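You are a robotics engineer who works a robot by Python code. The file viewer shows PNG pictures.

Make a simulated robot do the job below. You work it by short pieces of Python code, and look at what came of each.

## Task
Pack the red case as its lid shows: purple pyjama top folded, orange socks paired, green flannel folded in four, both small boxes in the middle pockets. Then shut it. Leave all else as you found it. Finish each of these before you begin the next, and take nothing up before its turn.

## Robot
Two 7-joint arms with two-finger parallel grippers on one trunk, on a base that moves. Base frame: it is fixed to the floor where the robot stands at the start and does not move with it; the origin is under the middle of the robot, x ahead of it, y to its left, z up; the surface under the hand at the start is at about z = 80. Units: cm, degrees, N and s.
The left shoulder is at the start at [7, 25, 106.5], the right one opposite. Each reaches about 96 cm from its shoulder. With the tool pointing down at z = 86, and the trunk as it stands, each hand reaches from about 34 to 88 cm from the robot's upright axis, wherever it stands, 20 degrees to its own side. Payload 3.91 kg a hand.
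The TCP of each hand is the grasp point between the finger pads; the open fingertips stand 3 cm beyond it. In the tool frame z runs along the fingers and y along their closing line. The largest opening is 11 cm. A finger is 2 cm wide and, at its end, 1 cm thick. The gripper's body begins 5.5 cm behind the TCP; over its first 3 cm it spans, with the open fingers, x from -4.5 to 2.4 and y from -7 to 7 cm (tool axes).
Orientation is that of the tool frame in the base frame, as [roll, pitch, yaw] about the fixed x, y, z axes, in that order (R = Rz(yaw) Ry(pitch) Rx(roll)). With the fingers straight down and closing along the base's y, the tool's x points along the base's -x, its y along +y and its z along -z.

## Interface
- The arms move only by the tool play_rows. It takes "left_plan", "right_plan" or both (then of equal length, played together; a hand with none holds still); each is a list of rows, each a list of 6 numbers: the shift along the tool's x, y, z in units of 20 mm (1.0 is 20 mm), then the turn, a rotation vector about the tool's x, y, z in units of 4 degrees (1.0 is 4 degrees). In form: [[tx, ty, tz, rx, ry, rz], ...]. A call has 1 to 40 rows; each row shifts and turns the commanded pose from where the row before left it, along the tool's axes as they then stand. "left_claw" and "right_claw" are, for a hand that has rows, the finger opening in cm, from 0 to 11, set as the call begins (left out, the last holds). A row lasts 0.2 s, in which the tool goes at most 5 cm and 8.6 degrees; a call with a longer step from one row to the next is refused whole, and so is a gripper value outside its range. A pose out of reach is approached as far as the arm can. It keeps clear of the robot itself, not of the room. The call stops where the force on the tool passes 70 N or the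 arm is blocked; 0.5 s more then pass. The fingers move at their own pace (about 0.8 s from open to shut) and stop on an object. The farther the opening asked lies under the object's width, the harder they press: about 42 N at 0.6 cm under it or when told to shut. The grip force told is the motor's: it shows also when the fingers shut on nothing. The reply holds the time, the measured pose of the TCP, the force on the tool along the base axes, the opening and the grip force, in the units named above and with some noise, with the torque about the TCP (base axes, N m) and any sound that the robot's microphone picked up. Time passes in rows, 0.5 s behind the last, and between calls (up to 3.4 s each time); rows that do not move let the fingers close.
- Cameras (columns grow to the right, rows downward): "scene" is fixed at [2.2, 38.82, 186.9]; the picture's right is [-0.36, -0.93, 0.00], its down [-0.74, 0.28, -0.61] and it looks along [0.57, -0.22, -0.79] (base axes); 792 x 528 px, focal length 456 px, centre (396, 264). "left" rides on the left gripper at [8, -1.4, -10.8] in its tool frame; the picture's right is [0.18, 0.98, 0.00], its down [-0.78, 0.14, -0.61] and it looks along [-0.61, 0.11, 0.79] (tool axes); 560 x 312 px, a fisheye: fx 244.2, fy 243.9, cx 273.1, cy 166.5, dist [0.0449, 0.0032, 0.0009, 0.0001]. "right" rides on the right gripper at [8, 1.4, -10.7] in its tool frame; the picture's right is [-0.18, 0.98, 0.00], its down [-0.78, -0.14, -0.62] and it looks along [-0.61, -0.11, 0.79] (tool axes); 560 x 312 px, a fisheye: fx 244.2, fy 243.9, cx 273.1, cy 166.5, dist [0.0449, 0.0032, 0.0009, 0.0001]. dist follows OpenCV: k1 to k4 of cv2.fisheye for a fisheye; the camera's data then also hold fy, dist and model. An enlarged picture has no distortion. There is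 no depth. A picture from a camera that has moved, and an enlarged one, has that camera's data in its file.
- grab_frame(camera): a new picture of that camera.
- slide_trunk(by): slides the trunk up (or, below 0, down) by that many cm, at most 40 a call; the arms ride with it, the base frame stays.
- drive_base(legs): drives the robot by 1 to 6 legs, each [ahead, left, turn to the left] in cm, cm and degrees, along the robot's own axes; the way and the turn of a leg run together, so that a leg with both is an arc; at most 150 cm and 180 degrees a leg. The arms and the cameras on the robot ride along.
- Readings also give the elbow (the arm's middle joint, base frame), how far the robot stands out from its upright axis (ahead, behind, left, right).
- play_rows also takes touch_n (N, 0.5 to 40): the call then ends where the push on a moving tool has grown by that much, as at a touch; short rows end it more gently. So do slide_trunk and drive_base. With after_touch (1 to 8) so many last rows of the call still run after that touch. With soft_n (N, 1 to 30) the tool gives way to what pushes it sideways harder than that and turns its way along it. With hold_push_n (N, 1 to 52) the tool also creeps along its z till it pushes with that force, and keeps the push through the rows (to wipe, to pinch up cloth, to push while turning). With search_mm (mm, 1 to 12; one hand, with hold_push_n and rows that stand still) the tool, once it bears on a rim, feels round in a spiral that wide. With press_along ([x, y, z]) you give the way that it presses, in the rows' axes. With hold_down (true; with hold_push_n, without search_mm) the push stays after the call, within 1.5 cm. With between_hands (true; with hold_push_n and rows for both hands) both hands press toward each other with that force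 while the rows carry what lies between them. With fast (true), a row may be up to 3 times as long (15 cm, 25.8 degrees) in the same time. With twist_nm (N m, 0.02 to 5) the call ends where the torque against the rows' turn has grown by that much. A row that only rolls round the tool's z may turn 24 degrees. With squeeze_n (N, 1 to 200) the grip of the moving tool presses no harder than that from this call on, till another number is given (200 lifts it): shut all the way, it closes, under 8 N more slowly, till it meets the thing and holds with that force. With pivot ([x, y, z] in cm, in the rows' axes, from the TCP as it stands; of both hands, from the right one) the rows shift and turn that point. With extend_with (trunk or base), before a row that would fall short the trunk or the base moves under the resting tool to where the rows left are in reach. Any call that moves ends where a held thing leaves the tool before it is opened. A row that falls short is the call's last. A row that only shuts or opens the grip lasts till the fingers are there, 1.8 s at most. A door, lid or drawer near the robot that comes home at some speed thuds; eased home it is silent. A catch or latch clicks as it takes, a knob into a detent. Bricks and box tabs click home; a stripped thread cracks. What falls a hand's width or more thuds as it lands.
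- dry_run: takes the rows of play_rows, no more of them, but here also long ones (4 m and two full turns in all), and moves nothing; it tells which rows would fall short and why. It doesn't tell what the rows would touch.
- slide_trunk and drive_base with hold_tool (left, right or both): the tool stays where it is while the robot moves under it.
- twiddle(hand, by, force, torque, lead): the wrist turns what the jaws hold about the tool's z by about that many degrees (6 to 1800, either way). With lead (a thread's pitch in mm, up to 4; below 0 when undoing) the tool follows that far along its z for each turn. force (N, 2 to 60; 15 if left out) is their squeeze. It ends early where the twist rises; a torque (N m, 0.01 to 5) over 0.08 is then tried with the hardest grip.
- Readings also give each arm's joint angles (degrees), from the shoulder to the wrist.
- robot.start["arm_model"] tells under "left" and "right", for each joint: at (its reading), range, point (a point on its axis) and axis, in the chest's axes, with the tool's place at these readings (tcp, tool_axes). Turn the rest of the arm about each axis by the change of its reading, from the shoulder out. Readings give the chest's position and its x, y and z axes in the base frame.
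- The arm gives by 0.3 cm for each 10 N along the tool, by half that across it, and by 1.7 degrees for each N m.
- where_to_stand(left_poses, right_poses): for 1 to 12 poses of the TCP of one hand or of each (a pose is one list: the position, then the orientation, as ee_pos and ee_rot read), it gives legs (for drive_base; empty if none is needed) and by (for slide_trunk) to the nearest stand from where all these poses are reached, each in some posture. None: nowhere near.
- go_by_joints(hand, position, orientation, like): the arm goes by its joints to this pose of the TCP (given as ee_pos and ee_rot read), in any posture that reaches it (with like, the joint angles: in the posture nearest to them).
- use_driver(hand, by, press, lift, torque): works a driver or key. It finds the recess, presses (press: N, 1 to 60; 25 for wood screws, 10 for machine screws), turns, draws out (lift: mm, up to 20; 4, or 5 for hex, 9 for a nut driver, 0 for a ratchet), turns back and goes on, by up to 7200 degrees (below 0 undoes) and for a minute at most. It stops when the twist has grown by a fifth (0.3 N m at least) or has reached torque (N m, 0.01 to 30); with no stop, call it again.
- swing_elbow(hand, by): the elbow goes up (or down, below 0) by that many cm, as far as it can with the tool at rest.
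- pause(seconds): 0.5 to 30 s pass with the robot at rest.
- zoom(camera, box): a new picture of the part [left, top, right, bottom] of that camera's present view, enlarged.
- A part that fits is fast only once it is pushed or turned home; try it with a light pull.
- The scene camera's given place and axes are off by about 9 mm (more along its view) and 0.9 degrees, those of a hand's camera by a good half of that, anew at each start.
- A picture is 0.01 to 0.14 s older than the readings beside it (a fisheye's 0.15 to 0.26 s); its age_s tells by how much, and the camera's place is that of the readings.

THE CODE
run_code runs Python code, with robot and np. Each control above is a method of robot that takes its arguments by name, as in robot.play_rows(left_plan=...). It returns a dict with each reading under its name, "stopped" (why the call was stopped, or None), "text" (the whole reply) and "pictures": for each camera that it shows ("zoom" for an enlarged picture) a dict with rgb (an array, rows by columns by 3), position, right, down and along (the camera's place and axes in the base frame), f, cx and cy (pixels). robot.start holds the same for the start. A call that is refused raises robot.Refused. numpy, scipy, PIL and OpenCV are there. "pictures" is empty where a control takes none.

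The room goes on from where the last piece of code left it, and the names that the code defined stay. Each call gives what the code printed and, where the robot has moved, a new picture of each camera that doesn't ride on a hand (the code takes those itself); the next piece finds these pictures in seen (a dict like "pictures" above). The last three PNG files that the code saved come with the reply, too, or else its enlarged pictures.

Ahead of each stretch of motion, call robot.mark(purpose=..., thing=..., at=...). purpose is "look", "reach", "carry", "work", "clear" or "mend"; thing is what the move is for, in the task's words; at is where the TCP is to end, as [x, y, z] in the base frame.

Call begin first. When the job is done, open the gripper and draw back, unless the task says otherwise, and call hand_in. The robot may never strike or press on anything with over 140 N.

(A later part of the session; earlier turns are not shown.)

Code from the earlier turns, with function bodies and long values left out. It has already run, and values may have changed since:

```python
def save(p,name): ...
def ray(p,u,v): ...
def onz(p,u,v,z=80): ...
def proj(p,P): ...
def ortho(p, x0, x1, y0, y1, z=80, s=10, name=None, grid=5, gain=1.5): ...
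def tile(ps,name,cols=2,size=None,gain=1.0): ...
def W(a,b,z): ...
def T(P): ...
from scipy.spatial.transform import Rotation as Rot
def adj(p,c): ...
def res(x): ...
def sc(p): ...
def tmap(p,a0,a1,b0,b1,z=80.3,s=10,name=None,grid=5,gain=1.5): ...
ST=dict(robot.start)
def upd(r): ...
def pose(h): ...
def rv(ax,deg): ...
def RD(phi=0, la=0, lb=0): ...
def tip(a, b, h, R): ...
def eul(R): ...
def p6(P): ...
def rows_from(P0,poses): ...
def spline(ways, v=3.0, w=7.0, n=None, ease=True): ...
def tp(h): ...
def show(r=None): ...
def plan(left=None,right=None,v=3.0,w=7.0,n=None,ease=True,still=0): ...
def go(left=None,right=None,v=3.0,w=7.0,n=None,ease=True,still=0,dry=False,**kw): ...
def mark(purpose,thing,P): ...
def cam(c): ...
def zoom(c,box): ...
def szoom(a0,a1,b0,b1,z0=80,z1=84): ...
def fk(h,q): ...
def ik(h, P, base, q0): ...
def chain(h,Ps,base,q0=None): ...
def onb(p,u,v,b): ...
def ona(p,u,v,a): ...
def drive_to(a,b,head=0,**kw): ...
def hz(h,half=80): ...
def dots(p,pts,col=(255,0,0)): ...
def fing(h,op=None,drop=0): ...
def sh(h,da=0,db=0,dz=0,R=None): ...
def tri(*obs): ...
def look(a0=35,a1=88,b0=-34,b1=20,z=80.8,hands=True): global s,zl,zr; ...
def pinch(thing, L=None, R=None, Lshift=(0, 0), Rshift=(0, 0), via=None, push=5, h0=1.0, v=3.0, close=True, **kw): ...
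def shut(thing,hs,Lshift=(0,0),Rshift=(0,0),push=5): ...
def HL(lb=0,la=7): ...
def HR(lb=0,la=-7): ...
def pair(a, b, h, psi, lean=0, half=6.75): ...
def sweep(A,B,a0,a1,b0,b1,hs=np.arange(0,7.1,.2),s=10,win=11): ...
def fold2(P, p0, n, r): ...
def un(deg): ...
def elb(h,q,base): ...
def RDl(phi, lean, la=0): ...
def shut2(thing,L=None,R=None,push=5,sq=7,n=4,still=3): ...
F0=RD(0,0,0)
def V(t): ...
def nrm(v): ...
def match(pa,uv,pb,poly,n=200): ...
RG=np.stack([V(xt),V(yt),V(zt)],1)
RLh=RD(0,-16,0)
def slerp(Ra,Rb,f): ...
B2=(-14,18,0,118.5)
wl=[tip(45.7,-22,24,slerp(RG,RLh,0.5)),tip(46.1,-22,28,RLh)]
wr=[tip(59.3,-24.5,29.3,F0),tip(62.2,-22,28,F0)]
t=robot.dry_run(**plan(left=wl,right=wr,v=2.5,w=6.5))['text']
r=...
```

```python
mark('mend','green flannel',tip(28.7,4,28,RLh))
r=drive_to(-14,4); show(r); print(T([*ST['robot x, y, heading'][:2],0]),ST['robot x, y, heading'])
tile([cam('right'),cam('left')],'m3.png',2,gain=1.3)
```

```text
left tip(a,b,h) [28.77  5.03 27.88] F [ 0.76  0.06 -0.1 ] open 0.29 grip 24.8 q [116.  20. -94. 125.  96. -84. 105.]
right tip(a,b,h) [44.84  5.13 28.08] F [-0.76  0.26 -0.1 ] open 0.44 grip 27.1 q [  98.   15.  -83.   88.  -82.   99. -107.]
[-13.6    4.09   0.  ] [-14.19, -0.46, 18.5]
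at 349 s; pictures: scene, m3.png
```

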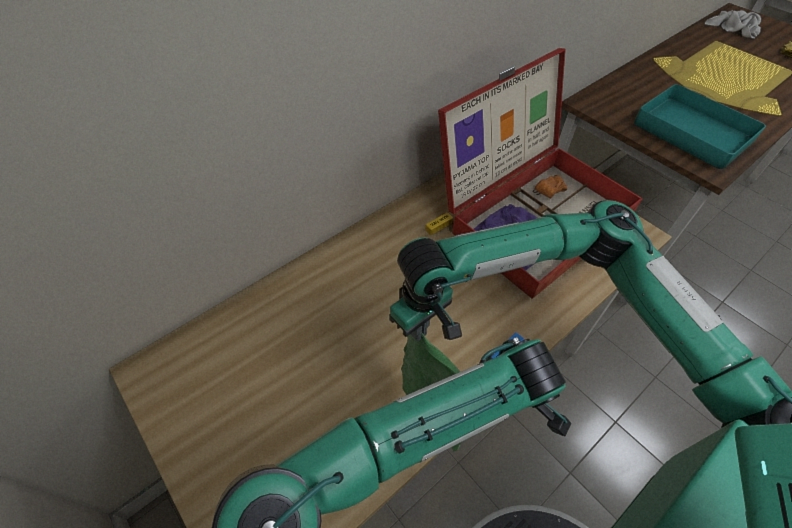

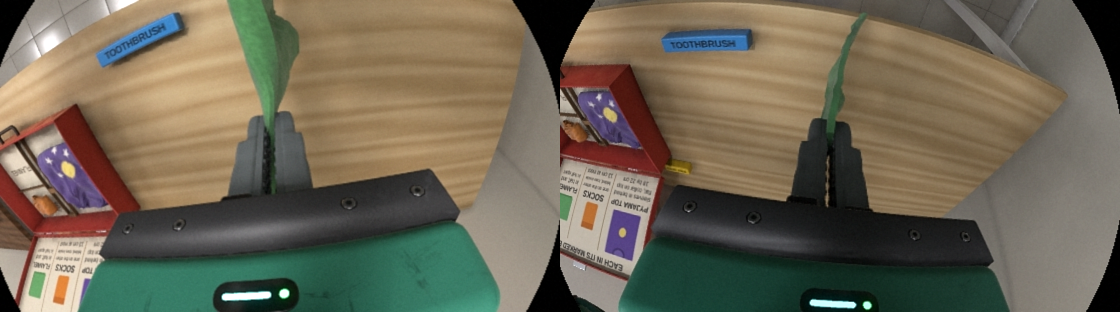

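```python
aL,aR=28.8,44.7
def both(b,h,lb,daL=0,daR=0): return tip(aL+daL,b,h,RD(0,-16,lb)),tip(aR+daR,b,h,RD(0,0,lb))
w1=[both(-3.5,25,0)]
w2=[both(-1,21.8,3),both(5,16.8,8),both(12.5,11.5,13),both(19,7.8,17),both(24,5.5,20)]
ws=w1+w2
t=robot.dry_run(**plan(left=[w[0] for w in ws],right=[w[1] for w in ws],v=2.0))['text']; print(t[:400])
if 'every row' in t:
    mark('mend','green flannel',ws[-1][1])
    r=go(left=[w[0] for w in w1],right=[w[1] for w in w1],v=1.8)
    r=go(left=[w[0] for w in w2],right=[w[1] for w in w2],v=1.8,still=1)
    pR=cam('right'); pL=cam('left')
    tile([pR,pL],'m3.png',2,gain=1.3)
    tmap(pR,22,56,-4,28,80.5,20,'m1.png',2,1.3)
```

```text
right hand would fall short: row 25, 26 (row 25: joint 2 at its end (1 is at the shoulder); short by 0.3 cm and 0.0 degrees; no clear posture reaches the last pose from here; it does with the base 7.1 cm ahead and 7.1 to the left; it does with the tool turned by [14.0, 5.0, 0.0] degrees about the base axes; with extend_with the robot looks for a place from which the rows are in reach)
at 352 s; pictures: scene
```

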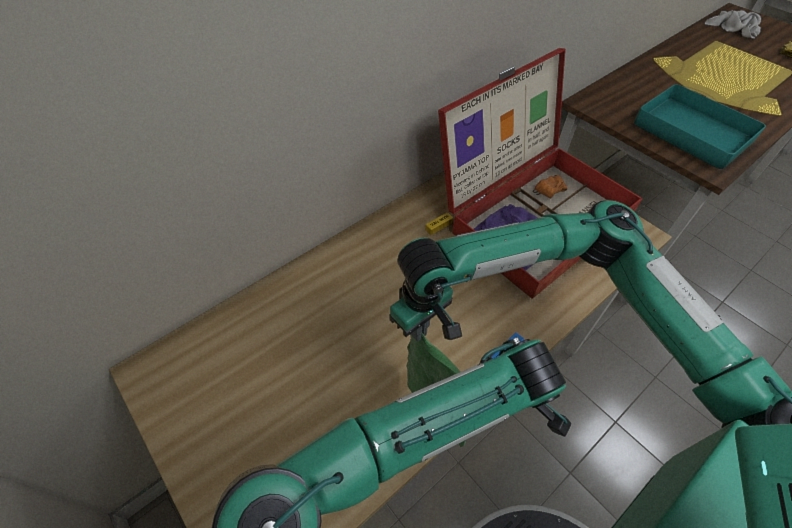

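```python
w2=[both(-1,21.8,2),both(5,16.8,5),both(12.5,11.5,8),both(19,7.8,10),both(24,5.8,10)]
ws=w1+w2
t=robot.dry_run(**plan(left=[w[0] for w in ws],right=[w[1] for w in ws],v=2.0))['text']; print(t[:400])
if 'every row' in t:
    mark('mend','green flannel',ws[-1][1])
    r=go(left=[w[0] for w in w1],right=[w[1] for w in w1],v=1.8)
    r=go(left=[w[0] for w in w2],right=[w[1] for w in w2],v=1.8,still=1)
    pR=cam('right'); pL=cam('left')
    tile([pR,pL],'m3.png',2,gain=1.3)
    tmap(pR,22,56,-4,28,80.5,20,'m1.png',2,1.3)
    tmap(pL,22,56,-4,28,80.5,20,'m2.png',2,1.3)
```

```text
every row is in reach
left tip(a,b,h) [28.75 -3.51 25.  ] F [-0.09  0.03  0.1 ] open 0.29 grip 24.7 q [112.   6. -95. 115.  93. -83. 108.]
right tip(a,b,h) [44.73 -3.49 25.  ] F [-0.63  0.32  0.  ] open 0.44 grip 27.9 q [  95.   27.  -83.   96.  -85.   98. -111.]
left tip(a,b,h) [28.78 24.08  5.62] F [ 2.69 -0.17 -0.3 ] open 0.29 grip 24.5 q [  97.   56. -122.  138.   56.  -59.   90.]
right tip(a,b,h) [44.78 24.09  5.56] F [-3.32  0.17  0.5 ] open 0.44 grip 28.0 q [  82.  -18.  -97.   51.  -97.   92. -110.]
at 361 s; pictures: scene, m3.png, m1.png, m2.png
```

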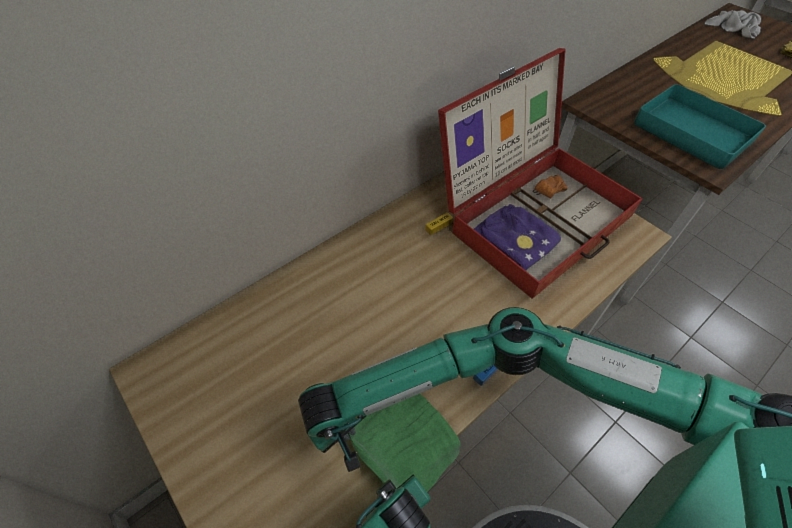

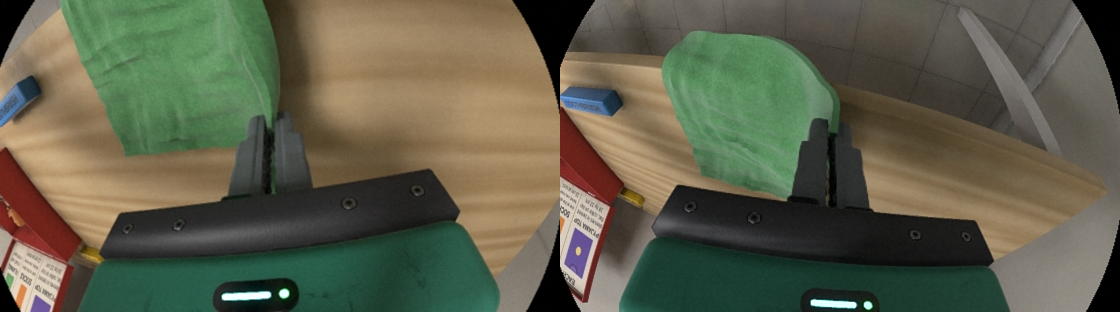

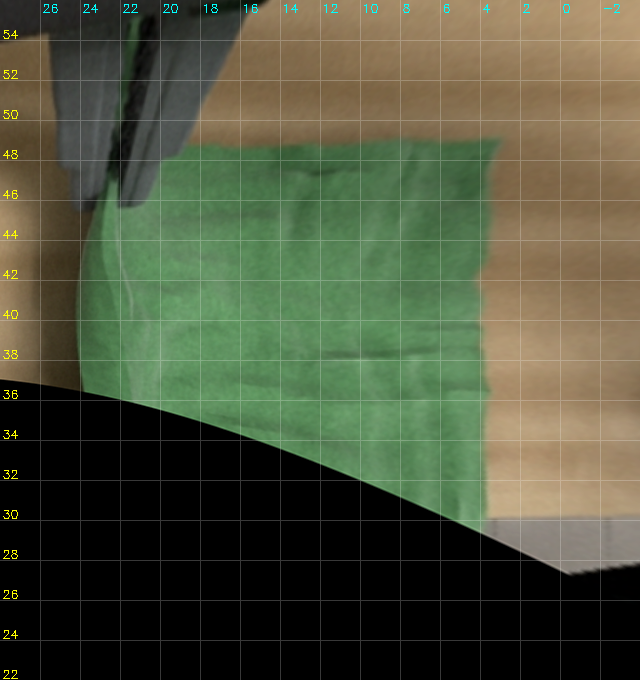

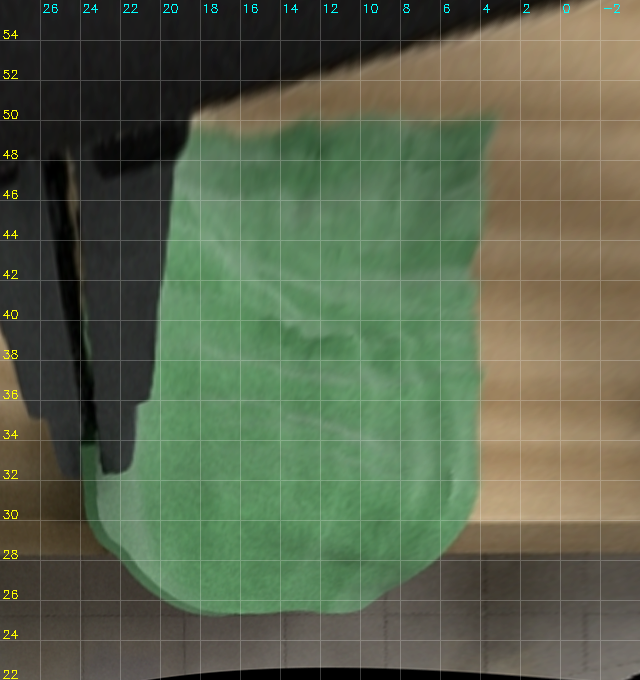

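```python
mark('mend','green flannel',sh('right',2.6,11,0))
r=upd(robot.drive_base(legs=[[2.8,4.0,0.0],[0.0,7.0,0.0]])); show(r); print(T([*ST['robot x, y, heading'][:2],0]),ST['robot x, y, heading'])
pR=cam('right'); pL=cam('left')
tile([pR,pL],'m3.png',2,gain=1.3)
tmap(pR,22,56,8,40,80.5,20,'m1.png',2,1.3)
tmap(pL,22,56,8,40,80.5,20,'m2.png',2,1.3)
```

```text
left tip(a,b,h) [31.61 34.85  5.67] F [ 3.23 -0.14 -0.2 ] open 0.29 grip 24.3 q [  97.   56. -122.  138.   55.  -59.   91.]
right tip(a,b,h) [47.66 34.9   5.59] F [-3.67  0.07  0.4 ] open 0.44 grip 28.1 q [  82.  -18.  -97.   52.  -97.   91. -109.]
[-10.87  15.27   0.  ] [-15.17, 11.01, 18.5]
at 364 s; pictures: scene, m3.png, m1.png, m2.png
```

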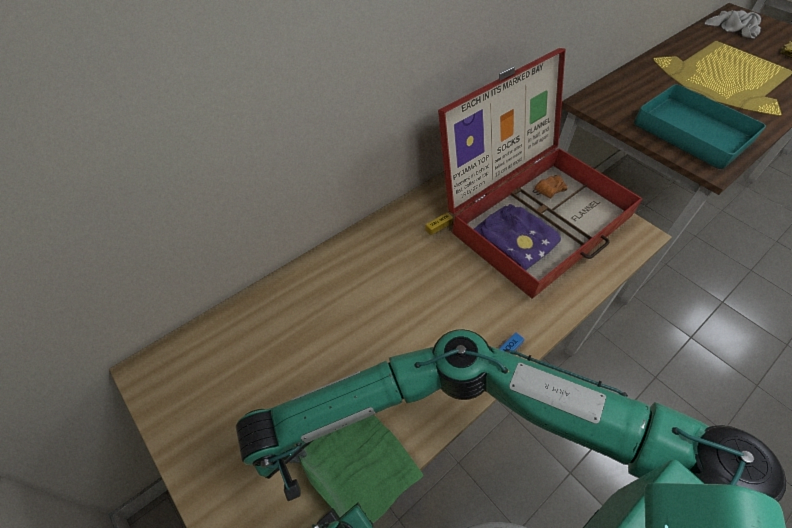

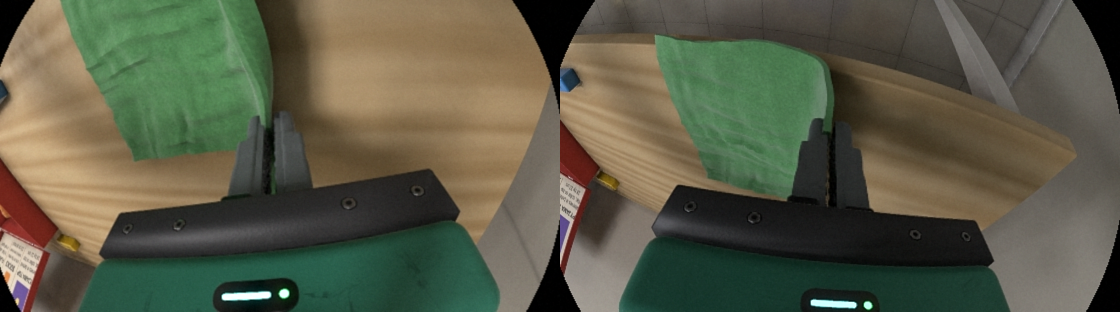

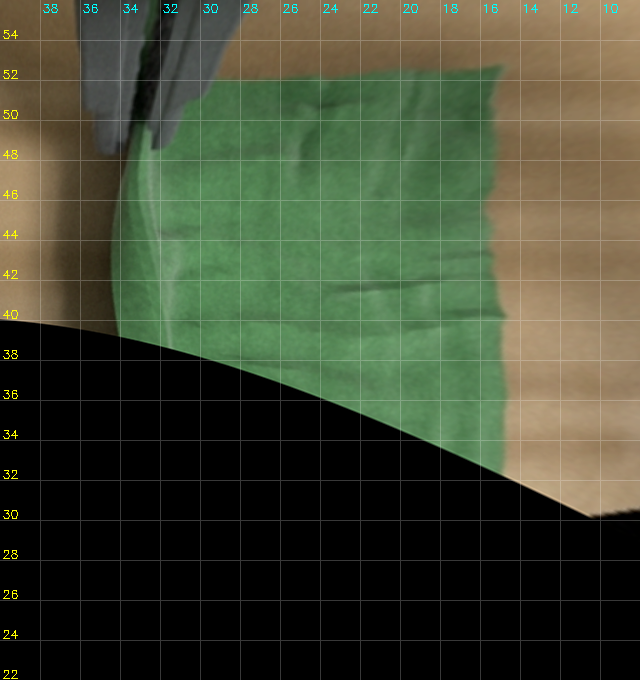

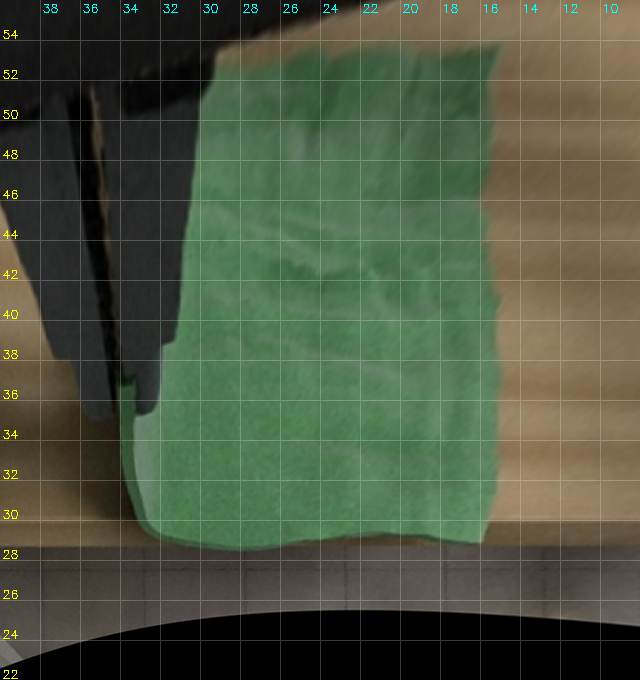

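```python
wl=[sh('left',-1.7,0.8,-0.6)]; wr=[sh('right',-2.1,0.8,-0.6)]
t=robot.dry_run(**plan(left=wl,right=wr,v=1.0))['text']; print(t[:200])
mark('mend','green flannel',wr[-1])
r=go(left=wl,right=wr,v=0.8,still=1)
pR=cam('right'); pL=cam('left')
ps=szoom(24,56,12,38,80,82)
tmap(pR,22,56,8,40,80.5,20,'m1.png',2,1.3)
tmap(pL,22,56,8,40,80.5,20,'m2.png',2,1.3)
tmap(ps,22,56,8,40,80.5,20,'m3.png',2,1.5)
```

```text
every row is in reach
left tip(a,b,h) [29.91 35.66  5.06] F [ 0.19 -0.06  0.  ] open 0.29 grip 24.7 q [  96.   58. -123.  140.   52.  -59.   91.]
right tip(a,b,h) [45.48 35.62  5.06] F [-0.28  0.1   0.3 ] open 0.44 grip 27.2 q [  82.  -18.  -97.   55.  -97.   91. -106.]
at 366 s; pictures: scene, m1.png, m2.png, m3.png
```

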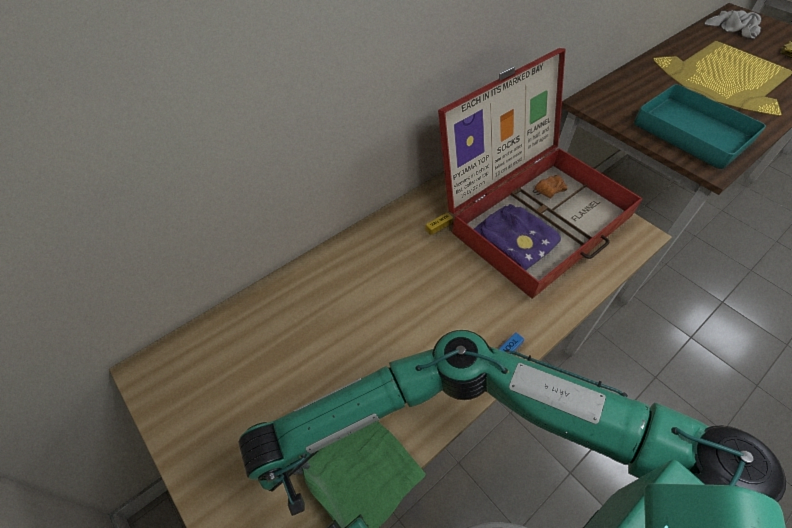

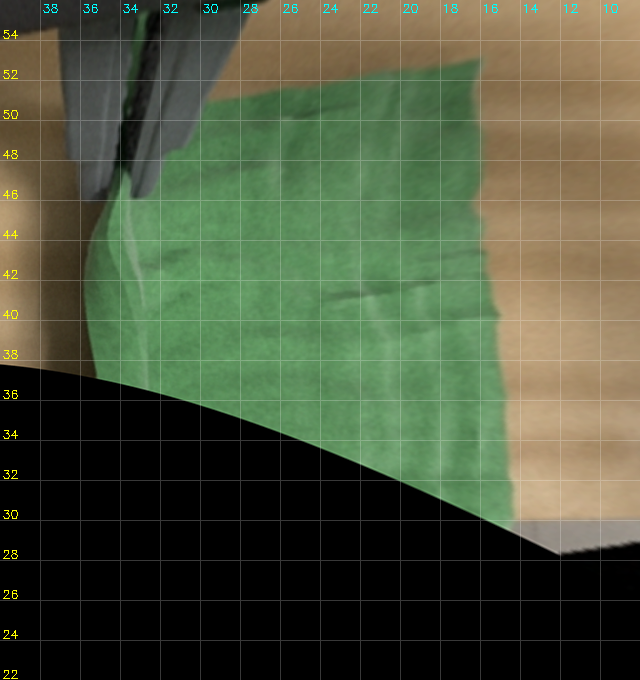

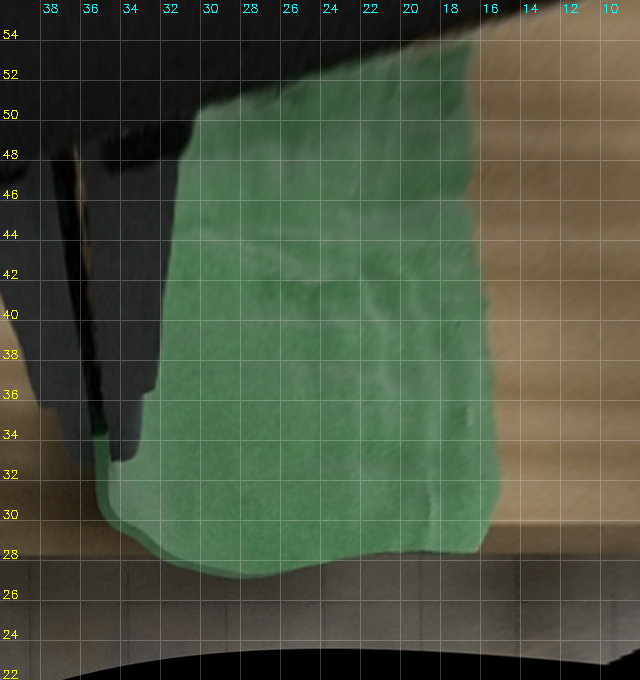

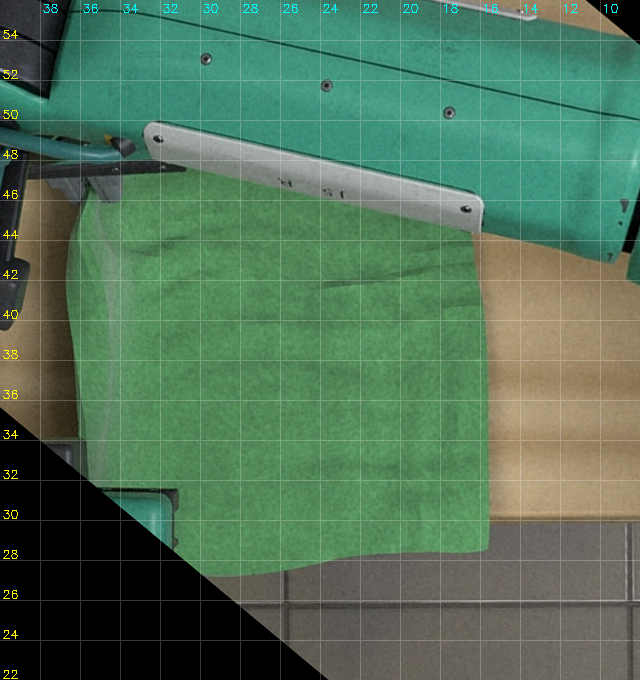

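```python
def both2(aL,bL,aR,bR,h,lb): return tip(aL,bL,h,RD(0,-16,lb)),tip(aR,bR,h,RD(0,0,lb))
ws=[both2(29.9,33.3,45.6,33.5,8.6,5),both2(30.0,28,45.8,28.5,10.3,-3),both2(30.2,22,46.0,22.8,8.8,-12),both2(30.3,18.6,46.1,19.5,5.0,-18)]
t=robot.dry_run(**plan(left=[w[0] for w in ws],right=[w[1] for w in ws],v=1.8))['text']; print(t[:400])
if 'every row' in t:
    mark('work','green flannel',ws[-1][1])
    r=go(left=[w[0] for w in ws],right=[w[1] for w in ws],v=1.8,still=1)
    pR=cam('right'); pL=cam('left'); ps=szoom(24,56,10,34,80,86)
    tile([pR,pL,ps],'m3.png',2,gain=1.3)
    tmap(pR,22,56,8,40,80.5,20,'m1.png',2,1.3)
    tmap(ps,22,56,8,40,80.5,20,'m2.png',2,1.5)
```

```text
every row is in reach
left tip(a,b,h) [30.32 18.61  5.03] F [-0.28  0.1  -0.1 ] open 0.29 grip 24.3 q [  95.    7. -116.  120.   74.  -89.  118.]
right tip(a,b,h) [46.14 19.53  4.95] F [-0.6   0.41  0.2 ] open 0.44 grip 27.8 q [  75.   21.  -88.   94.  -99.   70. -108.]
at 370 s; pictures: scene, m3.png, m1.png, m2.png
```

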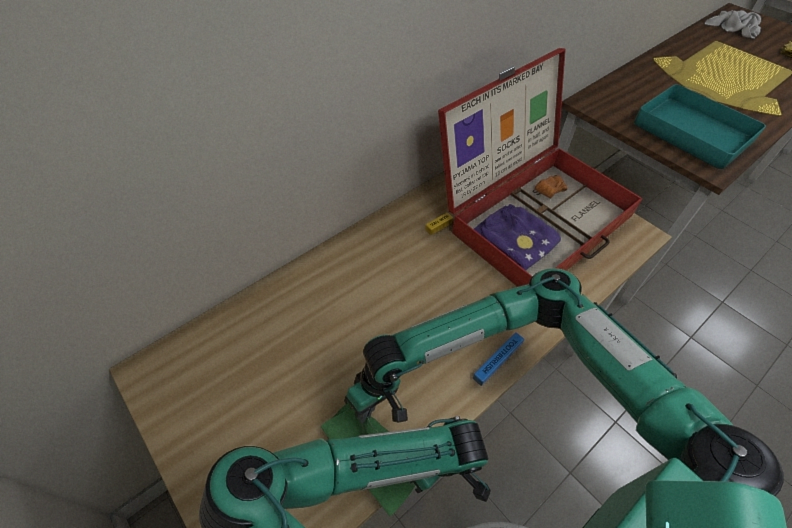

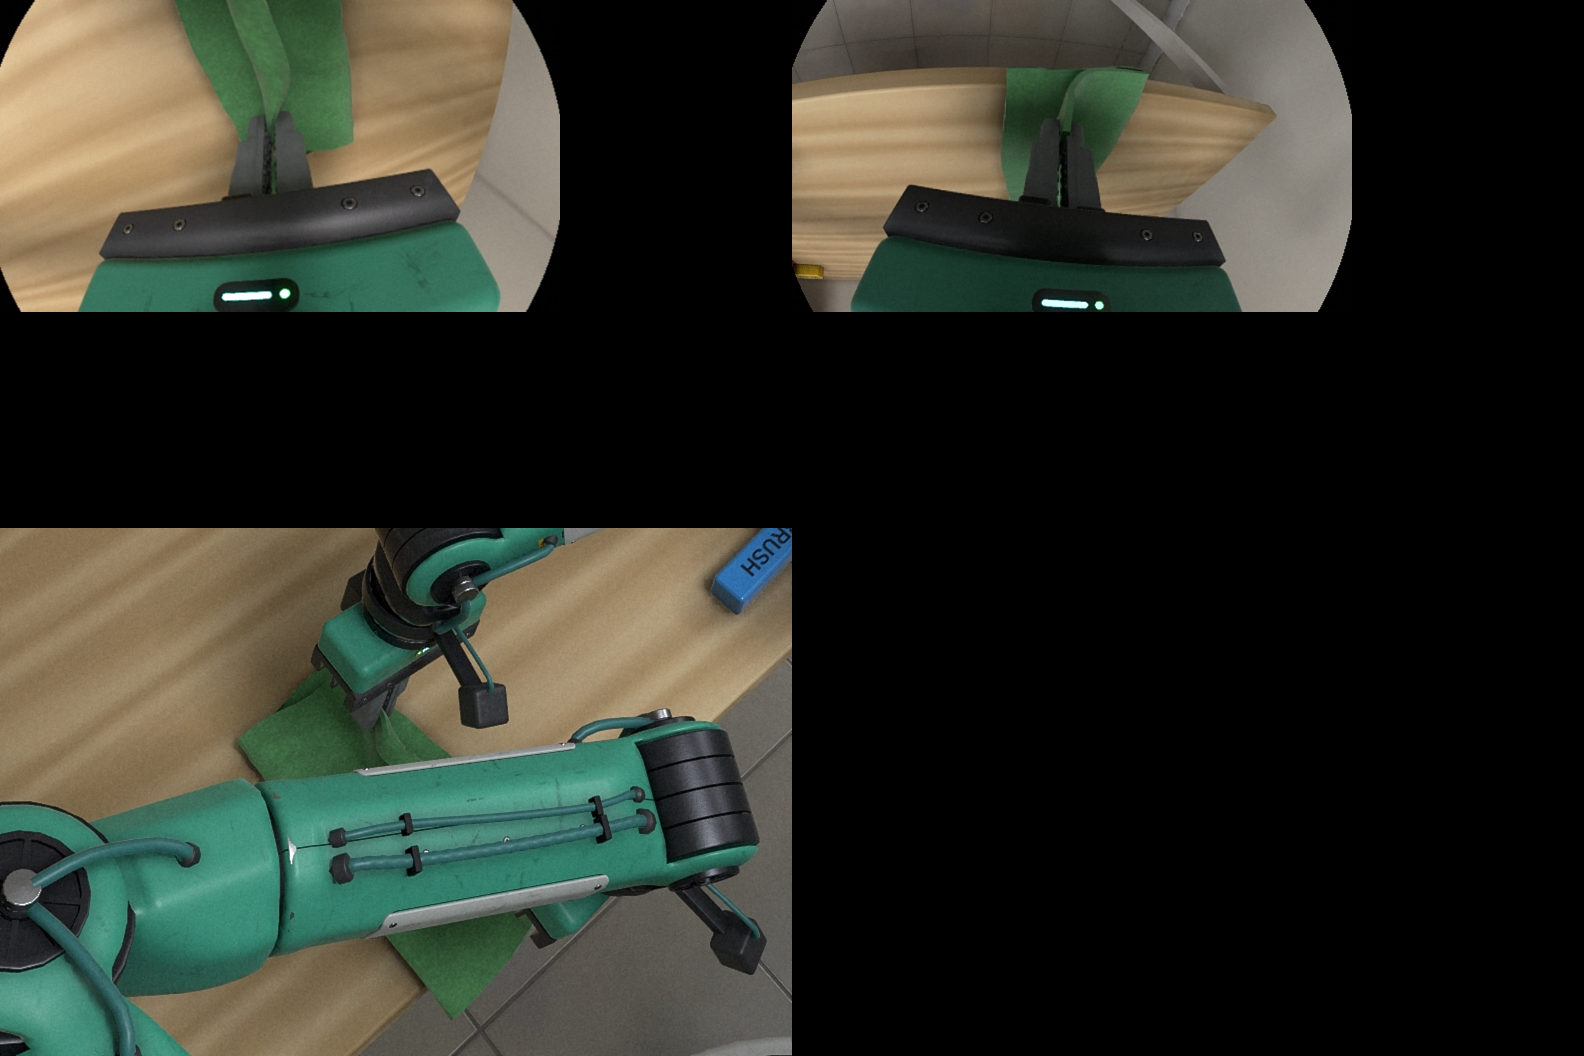

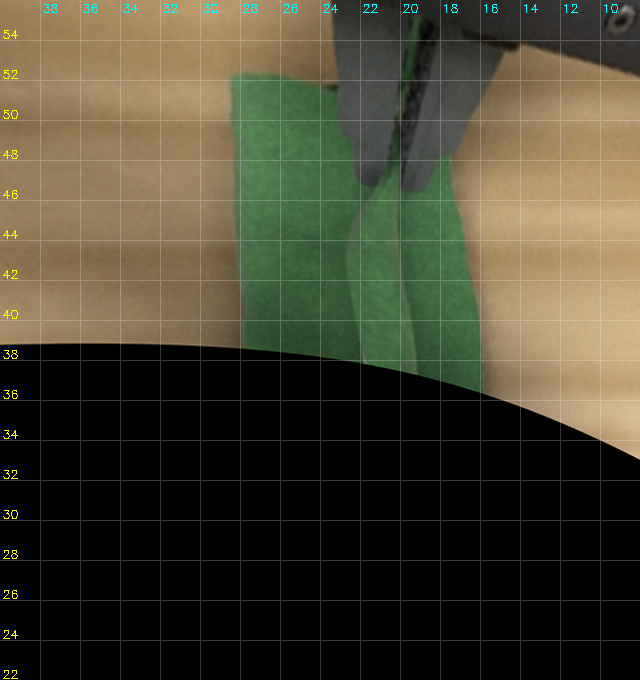

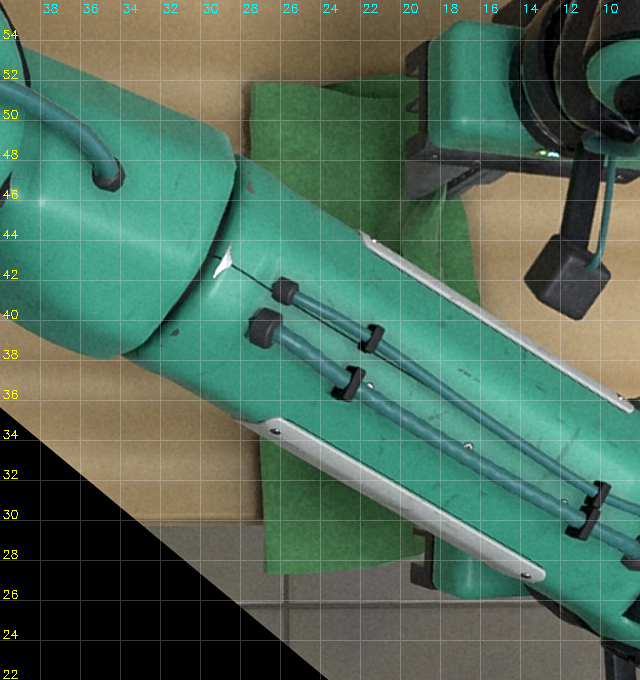

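```python
ws=[both2(30.7,18.1,46.6,19.3,1.4,-22)]
mark('work','green flannel',ws[-1][1])
r=go(left=[w[0] for w in ws],right=[w[1] for w in ws],v=1.2)
pa=hz('right',120); pb=hz('left',120)
mark('clear','green flannel',sh('right',0,-1.5,0.6))
r=go(left=[sh('left',0,-1.5,0.6)],right=[sh('right',0,-1.5,0.6)],n=5,left_claw=4.5,right_claw=4.5,squeeze_n=200)
tile([pa,pb,hz('right',120),hz('left',120)],'m3.png',2,gain=1.4)
```

```text
left tip(a,b,h) [30.7  18.06  1.39] F [0.32 0.32 1.  ] open 0.29 grip 24.9 q [  91.    3. -119.  114.   74.  -90.  118.]
right tip(a,b,h) [46.55 19.25  1.52] F [-0.28  0.1   2.3 ] open 0.44 grip 27.6 q [  71.   22.  -88.   92. -100.   64. -112.]
left tip(a,b,h) [30.7  16.55  2.  ] F [-0.06  0.13 -0.2 ] open 4.51 grip 0.1 q [  91.    2. -117.  113.   75.  -91.  118.]
right tip(a,b,h) [46.55 17.73  2.04] F [-0.63  0.63  1.  ] open 4.44 grip 0.0 q [  71.   24.  -88.   93.  -99.   65. -113.]
at 373 s; pictures: scene, m3.png
```

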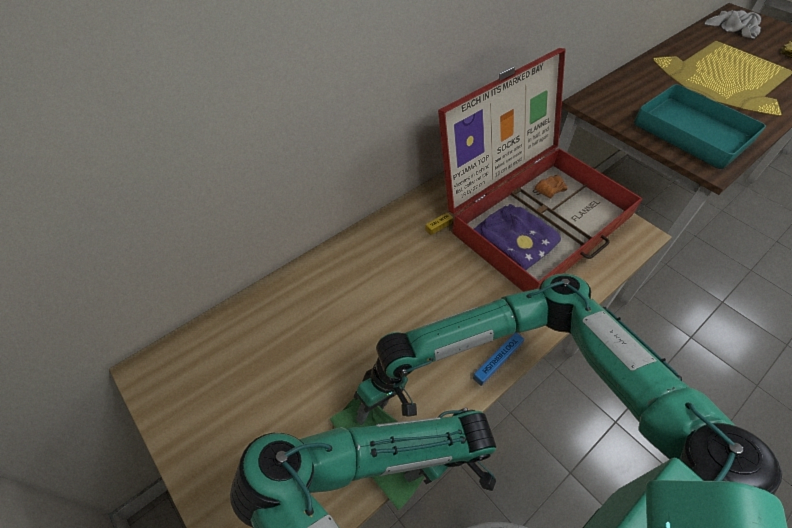

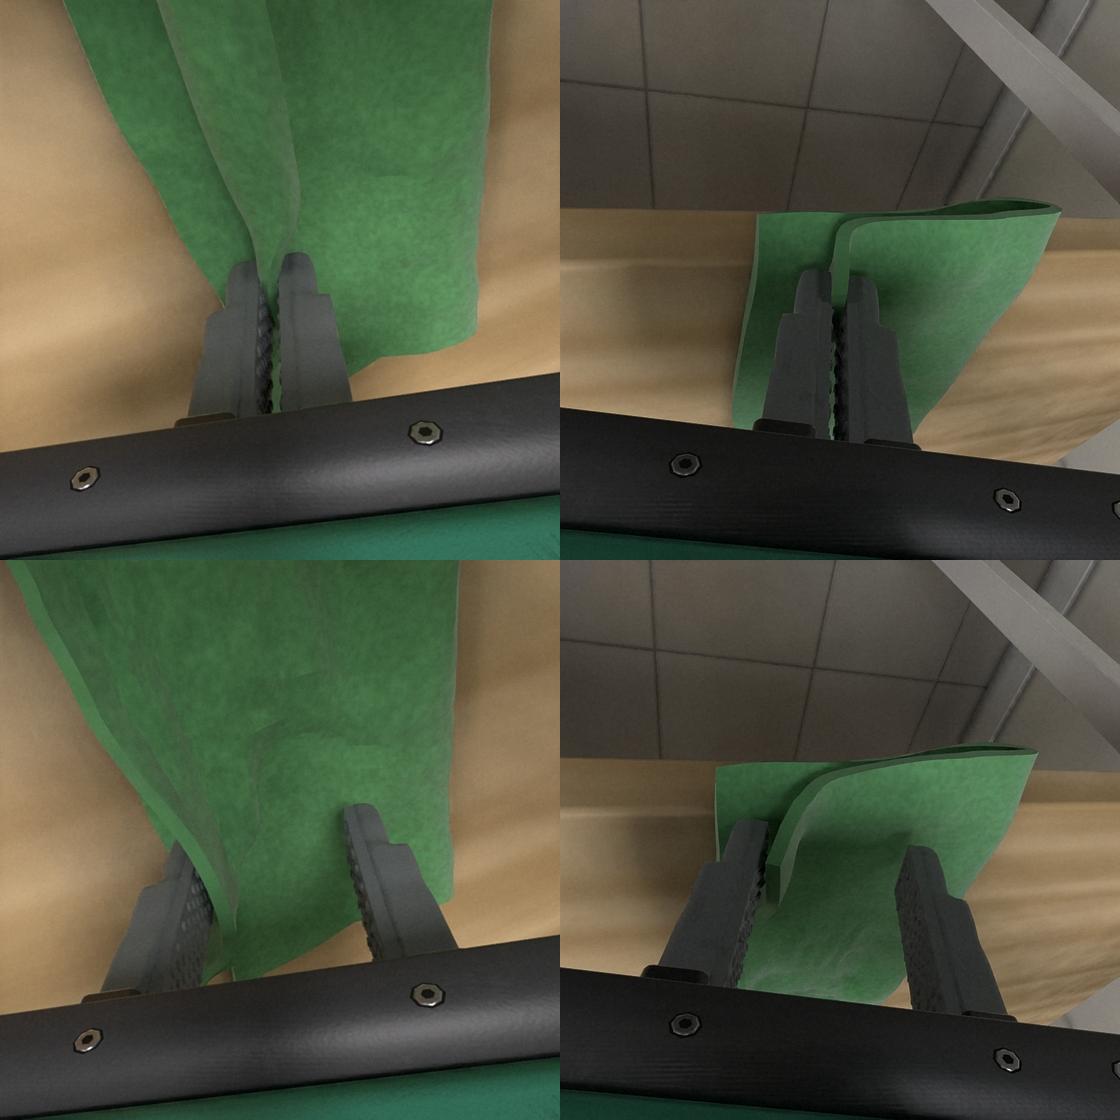

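```python
ws=[both2(30.7,14.6,46.6,15.8,1.9,-12),both2(30.7,12.6,46.6,13.8,1.6,-4)]
mark('work','green flannel',ws[-1][1])
r=go(left=[w[0] for w in ws],right=[w[1] for w in ws],v=1.2,still=1)
tile([hz('right',130),hz('left',130)],'m3.png',2,gain=1.4)
```

```text
left tip(a,b,h) [30.65 12.61  1.58] F [ 0.03  0.09 -0.2 ] open 4.51 grip 0.1 q [  90.    7. -115.  118.   64.  -79.  118.]
right tip(a,b,h) [46.55 13.81  1.55] F [-0.38  0.76  0.1 ] open 4.44 grip 0.1 q [  77.   21.  -94.   92. -102.   78. -108.]
at 374 s; pictures: scene, m3.png
```

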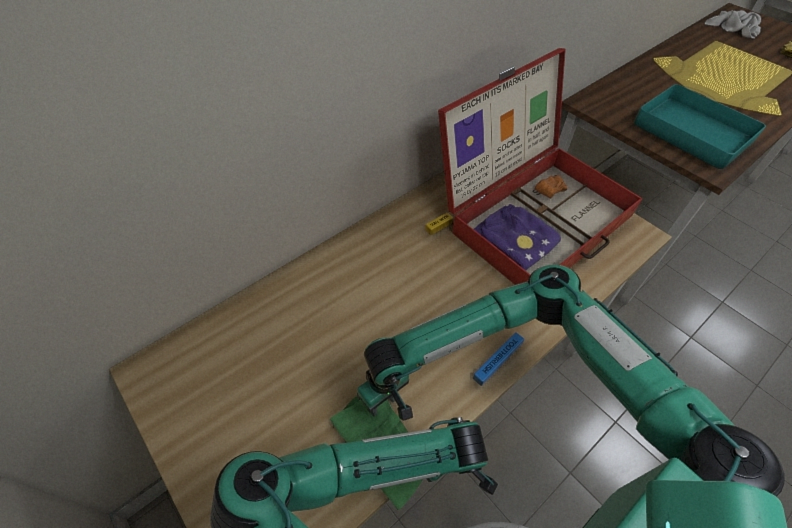

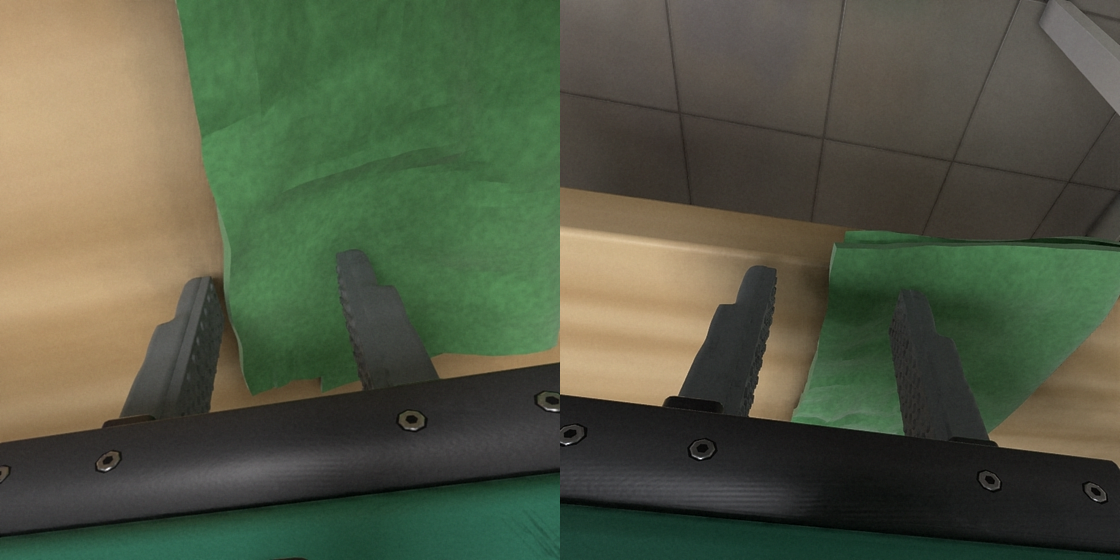

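```python
pR=cam('right'); pL=cam('left'); ps=szoom(24,56,10,30,80,83)
zR=zoom('right',[170,0,440,200]); zL=zoom('left',[230,20,480,220])
tmap(zR,34,56,8,32,80.6,25,'m1.png',2,1.5)
tmap(zL,24,46,8,32,80.6,25,'m2.png',2,1.5)
tmap(ps,24,56,8,32,80.6,22,'m3.png',2,1.5)
```

```text
at 374 s; pictures: m1.png, m2.png, m3.png
```

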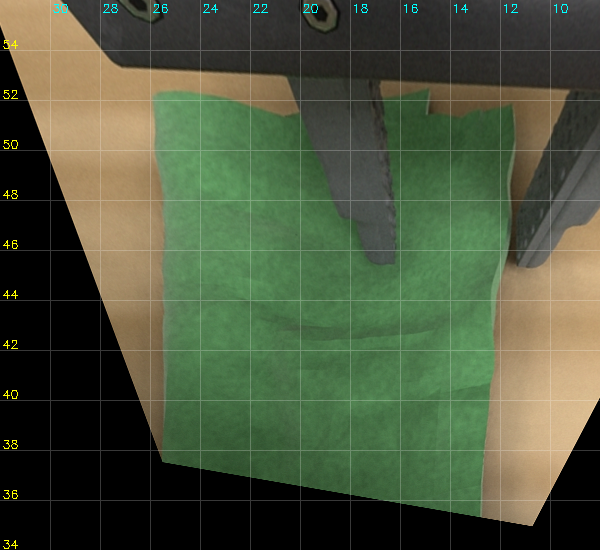

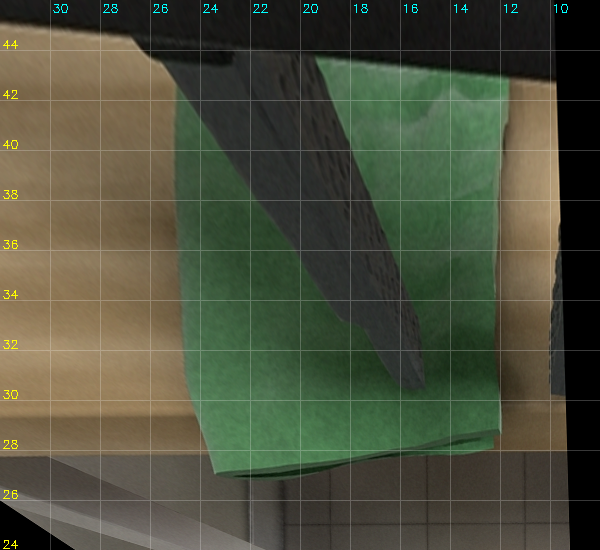

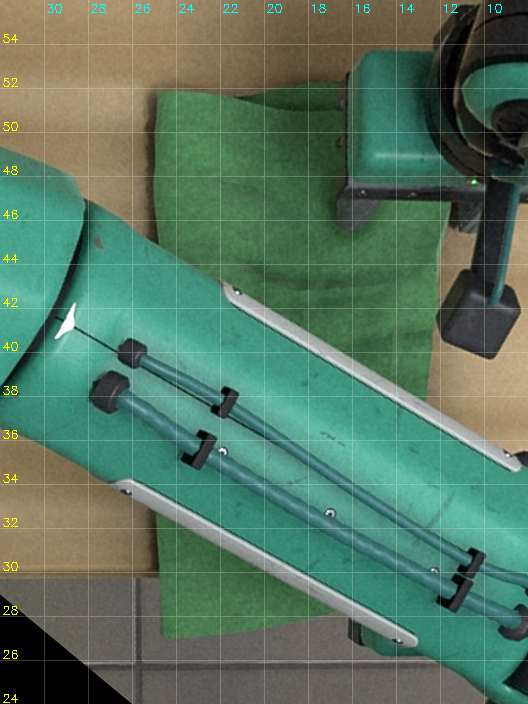

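```python
RP=RD(0,0,-3)
mark('mend','green flannel',tip(49.3,12.3,0.3,RP))
wl=[tip(30.7,14,7,RD(-5,-14,0)),tip(36,32,15,RD(-30,-6,0)),tip(42,48,17,RD(-50,0,0))]
wr=[tip(47.5,13.0,2.2,RP),tip(49.0,12.4,2.0,RP),tip(49.3,12.3,1.1,RP)]
t=robot.dry_run(**plan(left=wl,right=wr,v=3))['text']; print(t[:300])
if 'every row' in t:
    r=go(left=wl,right=wr,v=3,right_claw=2.9,left_claw=2.6)
    z=hz('right',90); tile([dots(z,fing('right',drop=0.8))],'m3.png',1,gain=1.4)
    ps=szoom(24,56,8,30,80,83); tmap(ps,24,56,6,30,80.6,22,'m2.png',2,1.5)
```

```text
every row is in reach
left tip(a,b,h) [41.96 48.01 17.13] F [-0.32  0.   -0.1 ] open 2.62 grip 0.0 q [ 109.   61. -112.  113.   96.  -82.   -0.]
right tip(a,b,h) [49.39 12.32  1.18] F [-0.5   0.38  0.3 ] open 2.86 grip 0.6 q [  77.   21.  -94.   87. -101.   78. -113.]
at 379 s; pictures: scene, m3.png, m2.png
```

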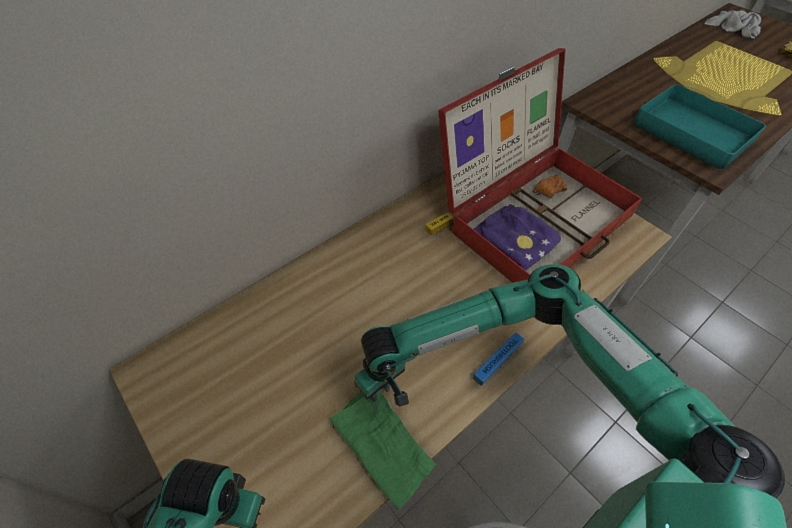

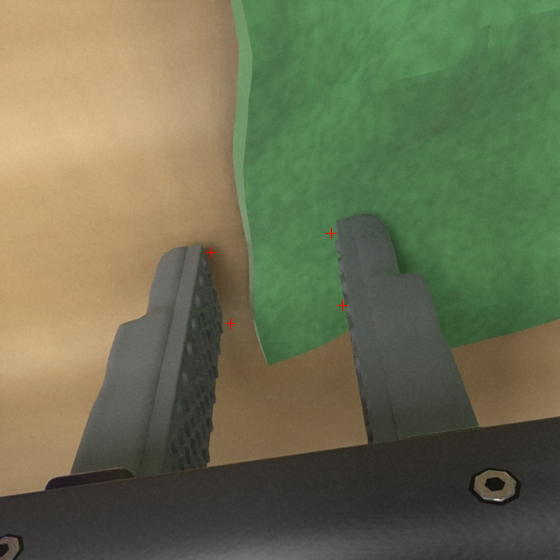

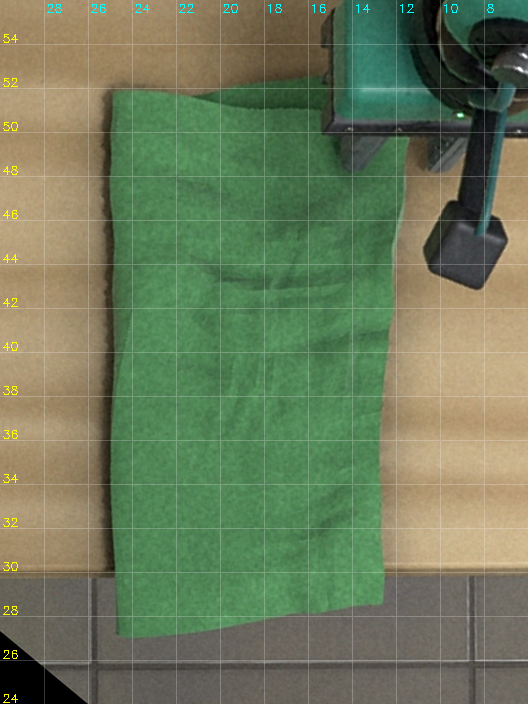

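```python
r=upd(robot.play_rows(right_plan=[[0.]*6]*6,hold_push_n=4)); show(r)
mark('mend','green flannel',sh('right',0,1.0,0))
r=go(right=[sh('right',0,1.0,0)],n=3,still=4,hold_push_n=4,squeeze_n=25,right_claw=0)
tile([hz('right',90)],'m3.png',1,gain=1.4)
```

```text
left tip(a,b,h) [41.93 47.98 17.15] F [-0.22 -0.03  0.1 ] open 2.62 grip 0.0 q [ 109.   61. -112.  113.   96.  -82.   -0.]
right tip(a,b,h) [49.33 12.38  0.81] F [-0.76 -0.06  3.4 ] open 2.86 grip 0.1 q [  77.   20.  -94.   87. -101.   78. -113.]
left tip(a,b,h) [41.94 47.99 17.14] F [-0.19  0.06 -0.1 ] open 2.62 grip 0.1 q [ 109.   61. -112.  113.   96.  -82.   -0.]
right tip(a,b,h) [49.41 13.36  0.83] F [-1.04  0.98  3.2 ] open 0.26 grip 25.2 q [  77.   19.  -94.   86. -101.   78. -113.]
at 382 s; pictures: scene, m3.png
```

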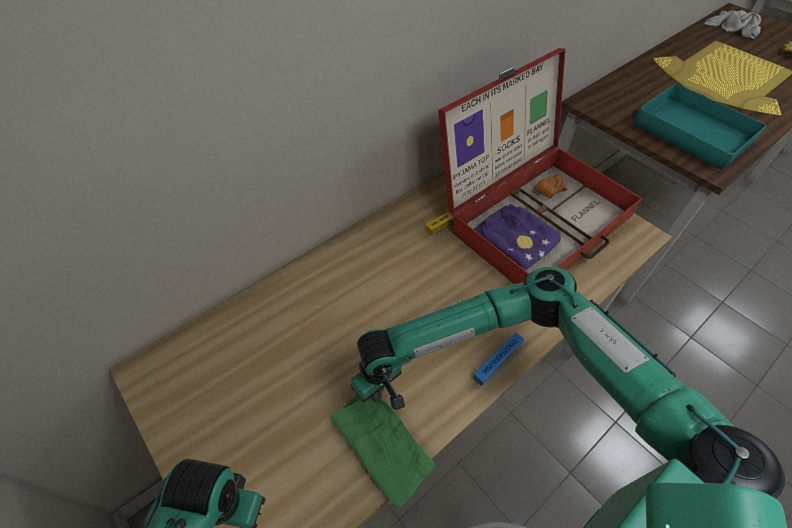

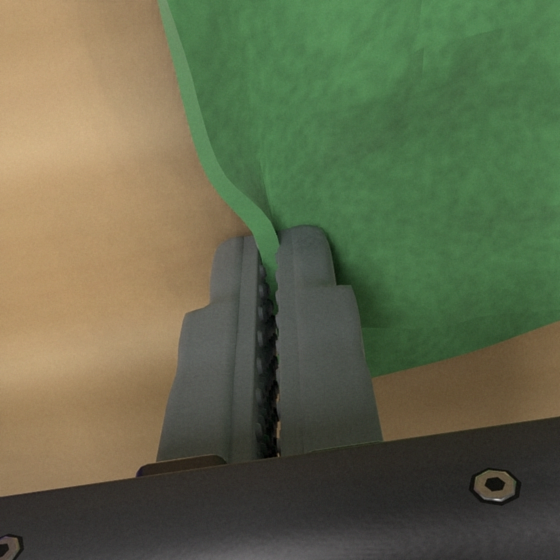

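```python
RP2=RD(0,0,-10)
wr=[tip(49.7,15.3,3.8,RP),tip(50.2,18.0,5.0,RP),tip(50.4,17.6,3.0,RP2),tip(50.4,17.1,1.6,RP2)]
mark('mend','green flannel',wr[-1])
r=go(right=wr,v=1.2,still=1)
z=hz('right',110); ps=szoom(24,56,8,30,80,83)
tile([z],'m3.png',1,gain=1.4); tmap(ps,24,56,6,30,80.6,22,'m2.png',2,1.5)
tmap(zoom('right',[170,0,440,200]),34,56,8,32,80.6,25,'m1.png',2,1.5)
```

```text
left tip(a,b,h) [41.92 47.99 17.15] F [-0.22 -0.03 -0.1 ] open 2.62 grip 0.0 q [ 109.   61. -112.  113.   96.  -82.   -0.]
right tip(a,b,h) [50.33 17.13  1.55] F [-0.34  1.49  3.6 ] open 0.26 grip 25.1 q [  75.   17.  -91.   83. -100.   74. -114.]
at 385 s; pictures: scene, m3.png, m2.png, m1.png
```

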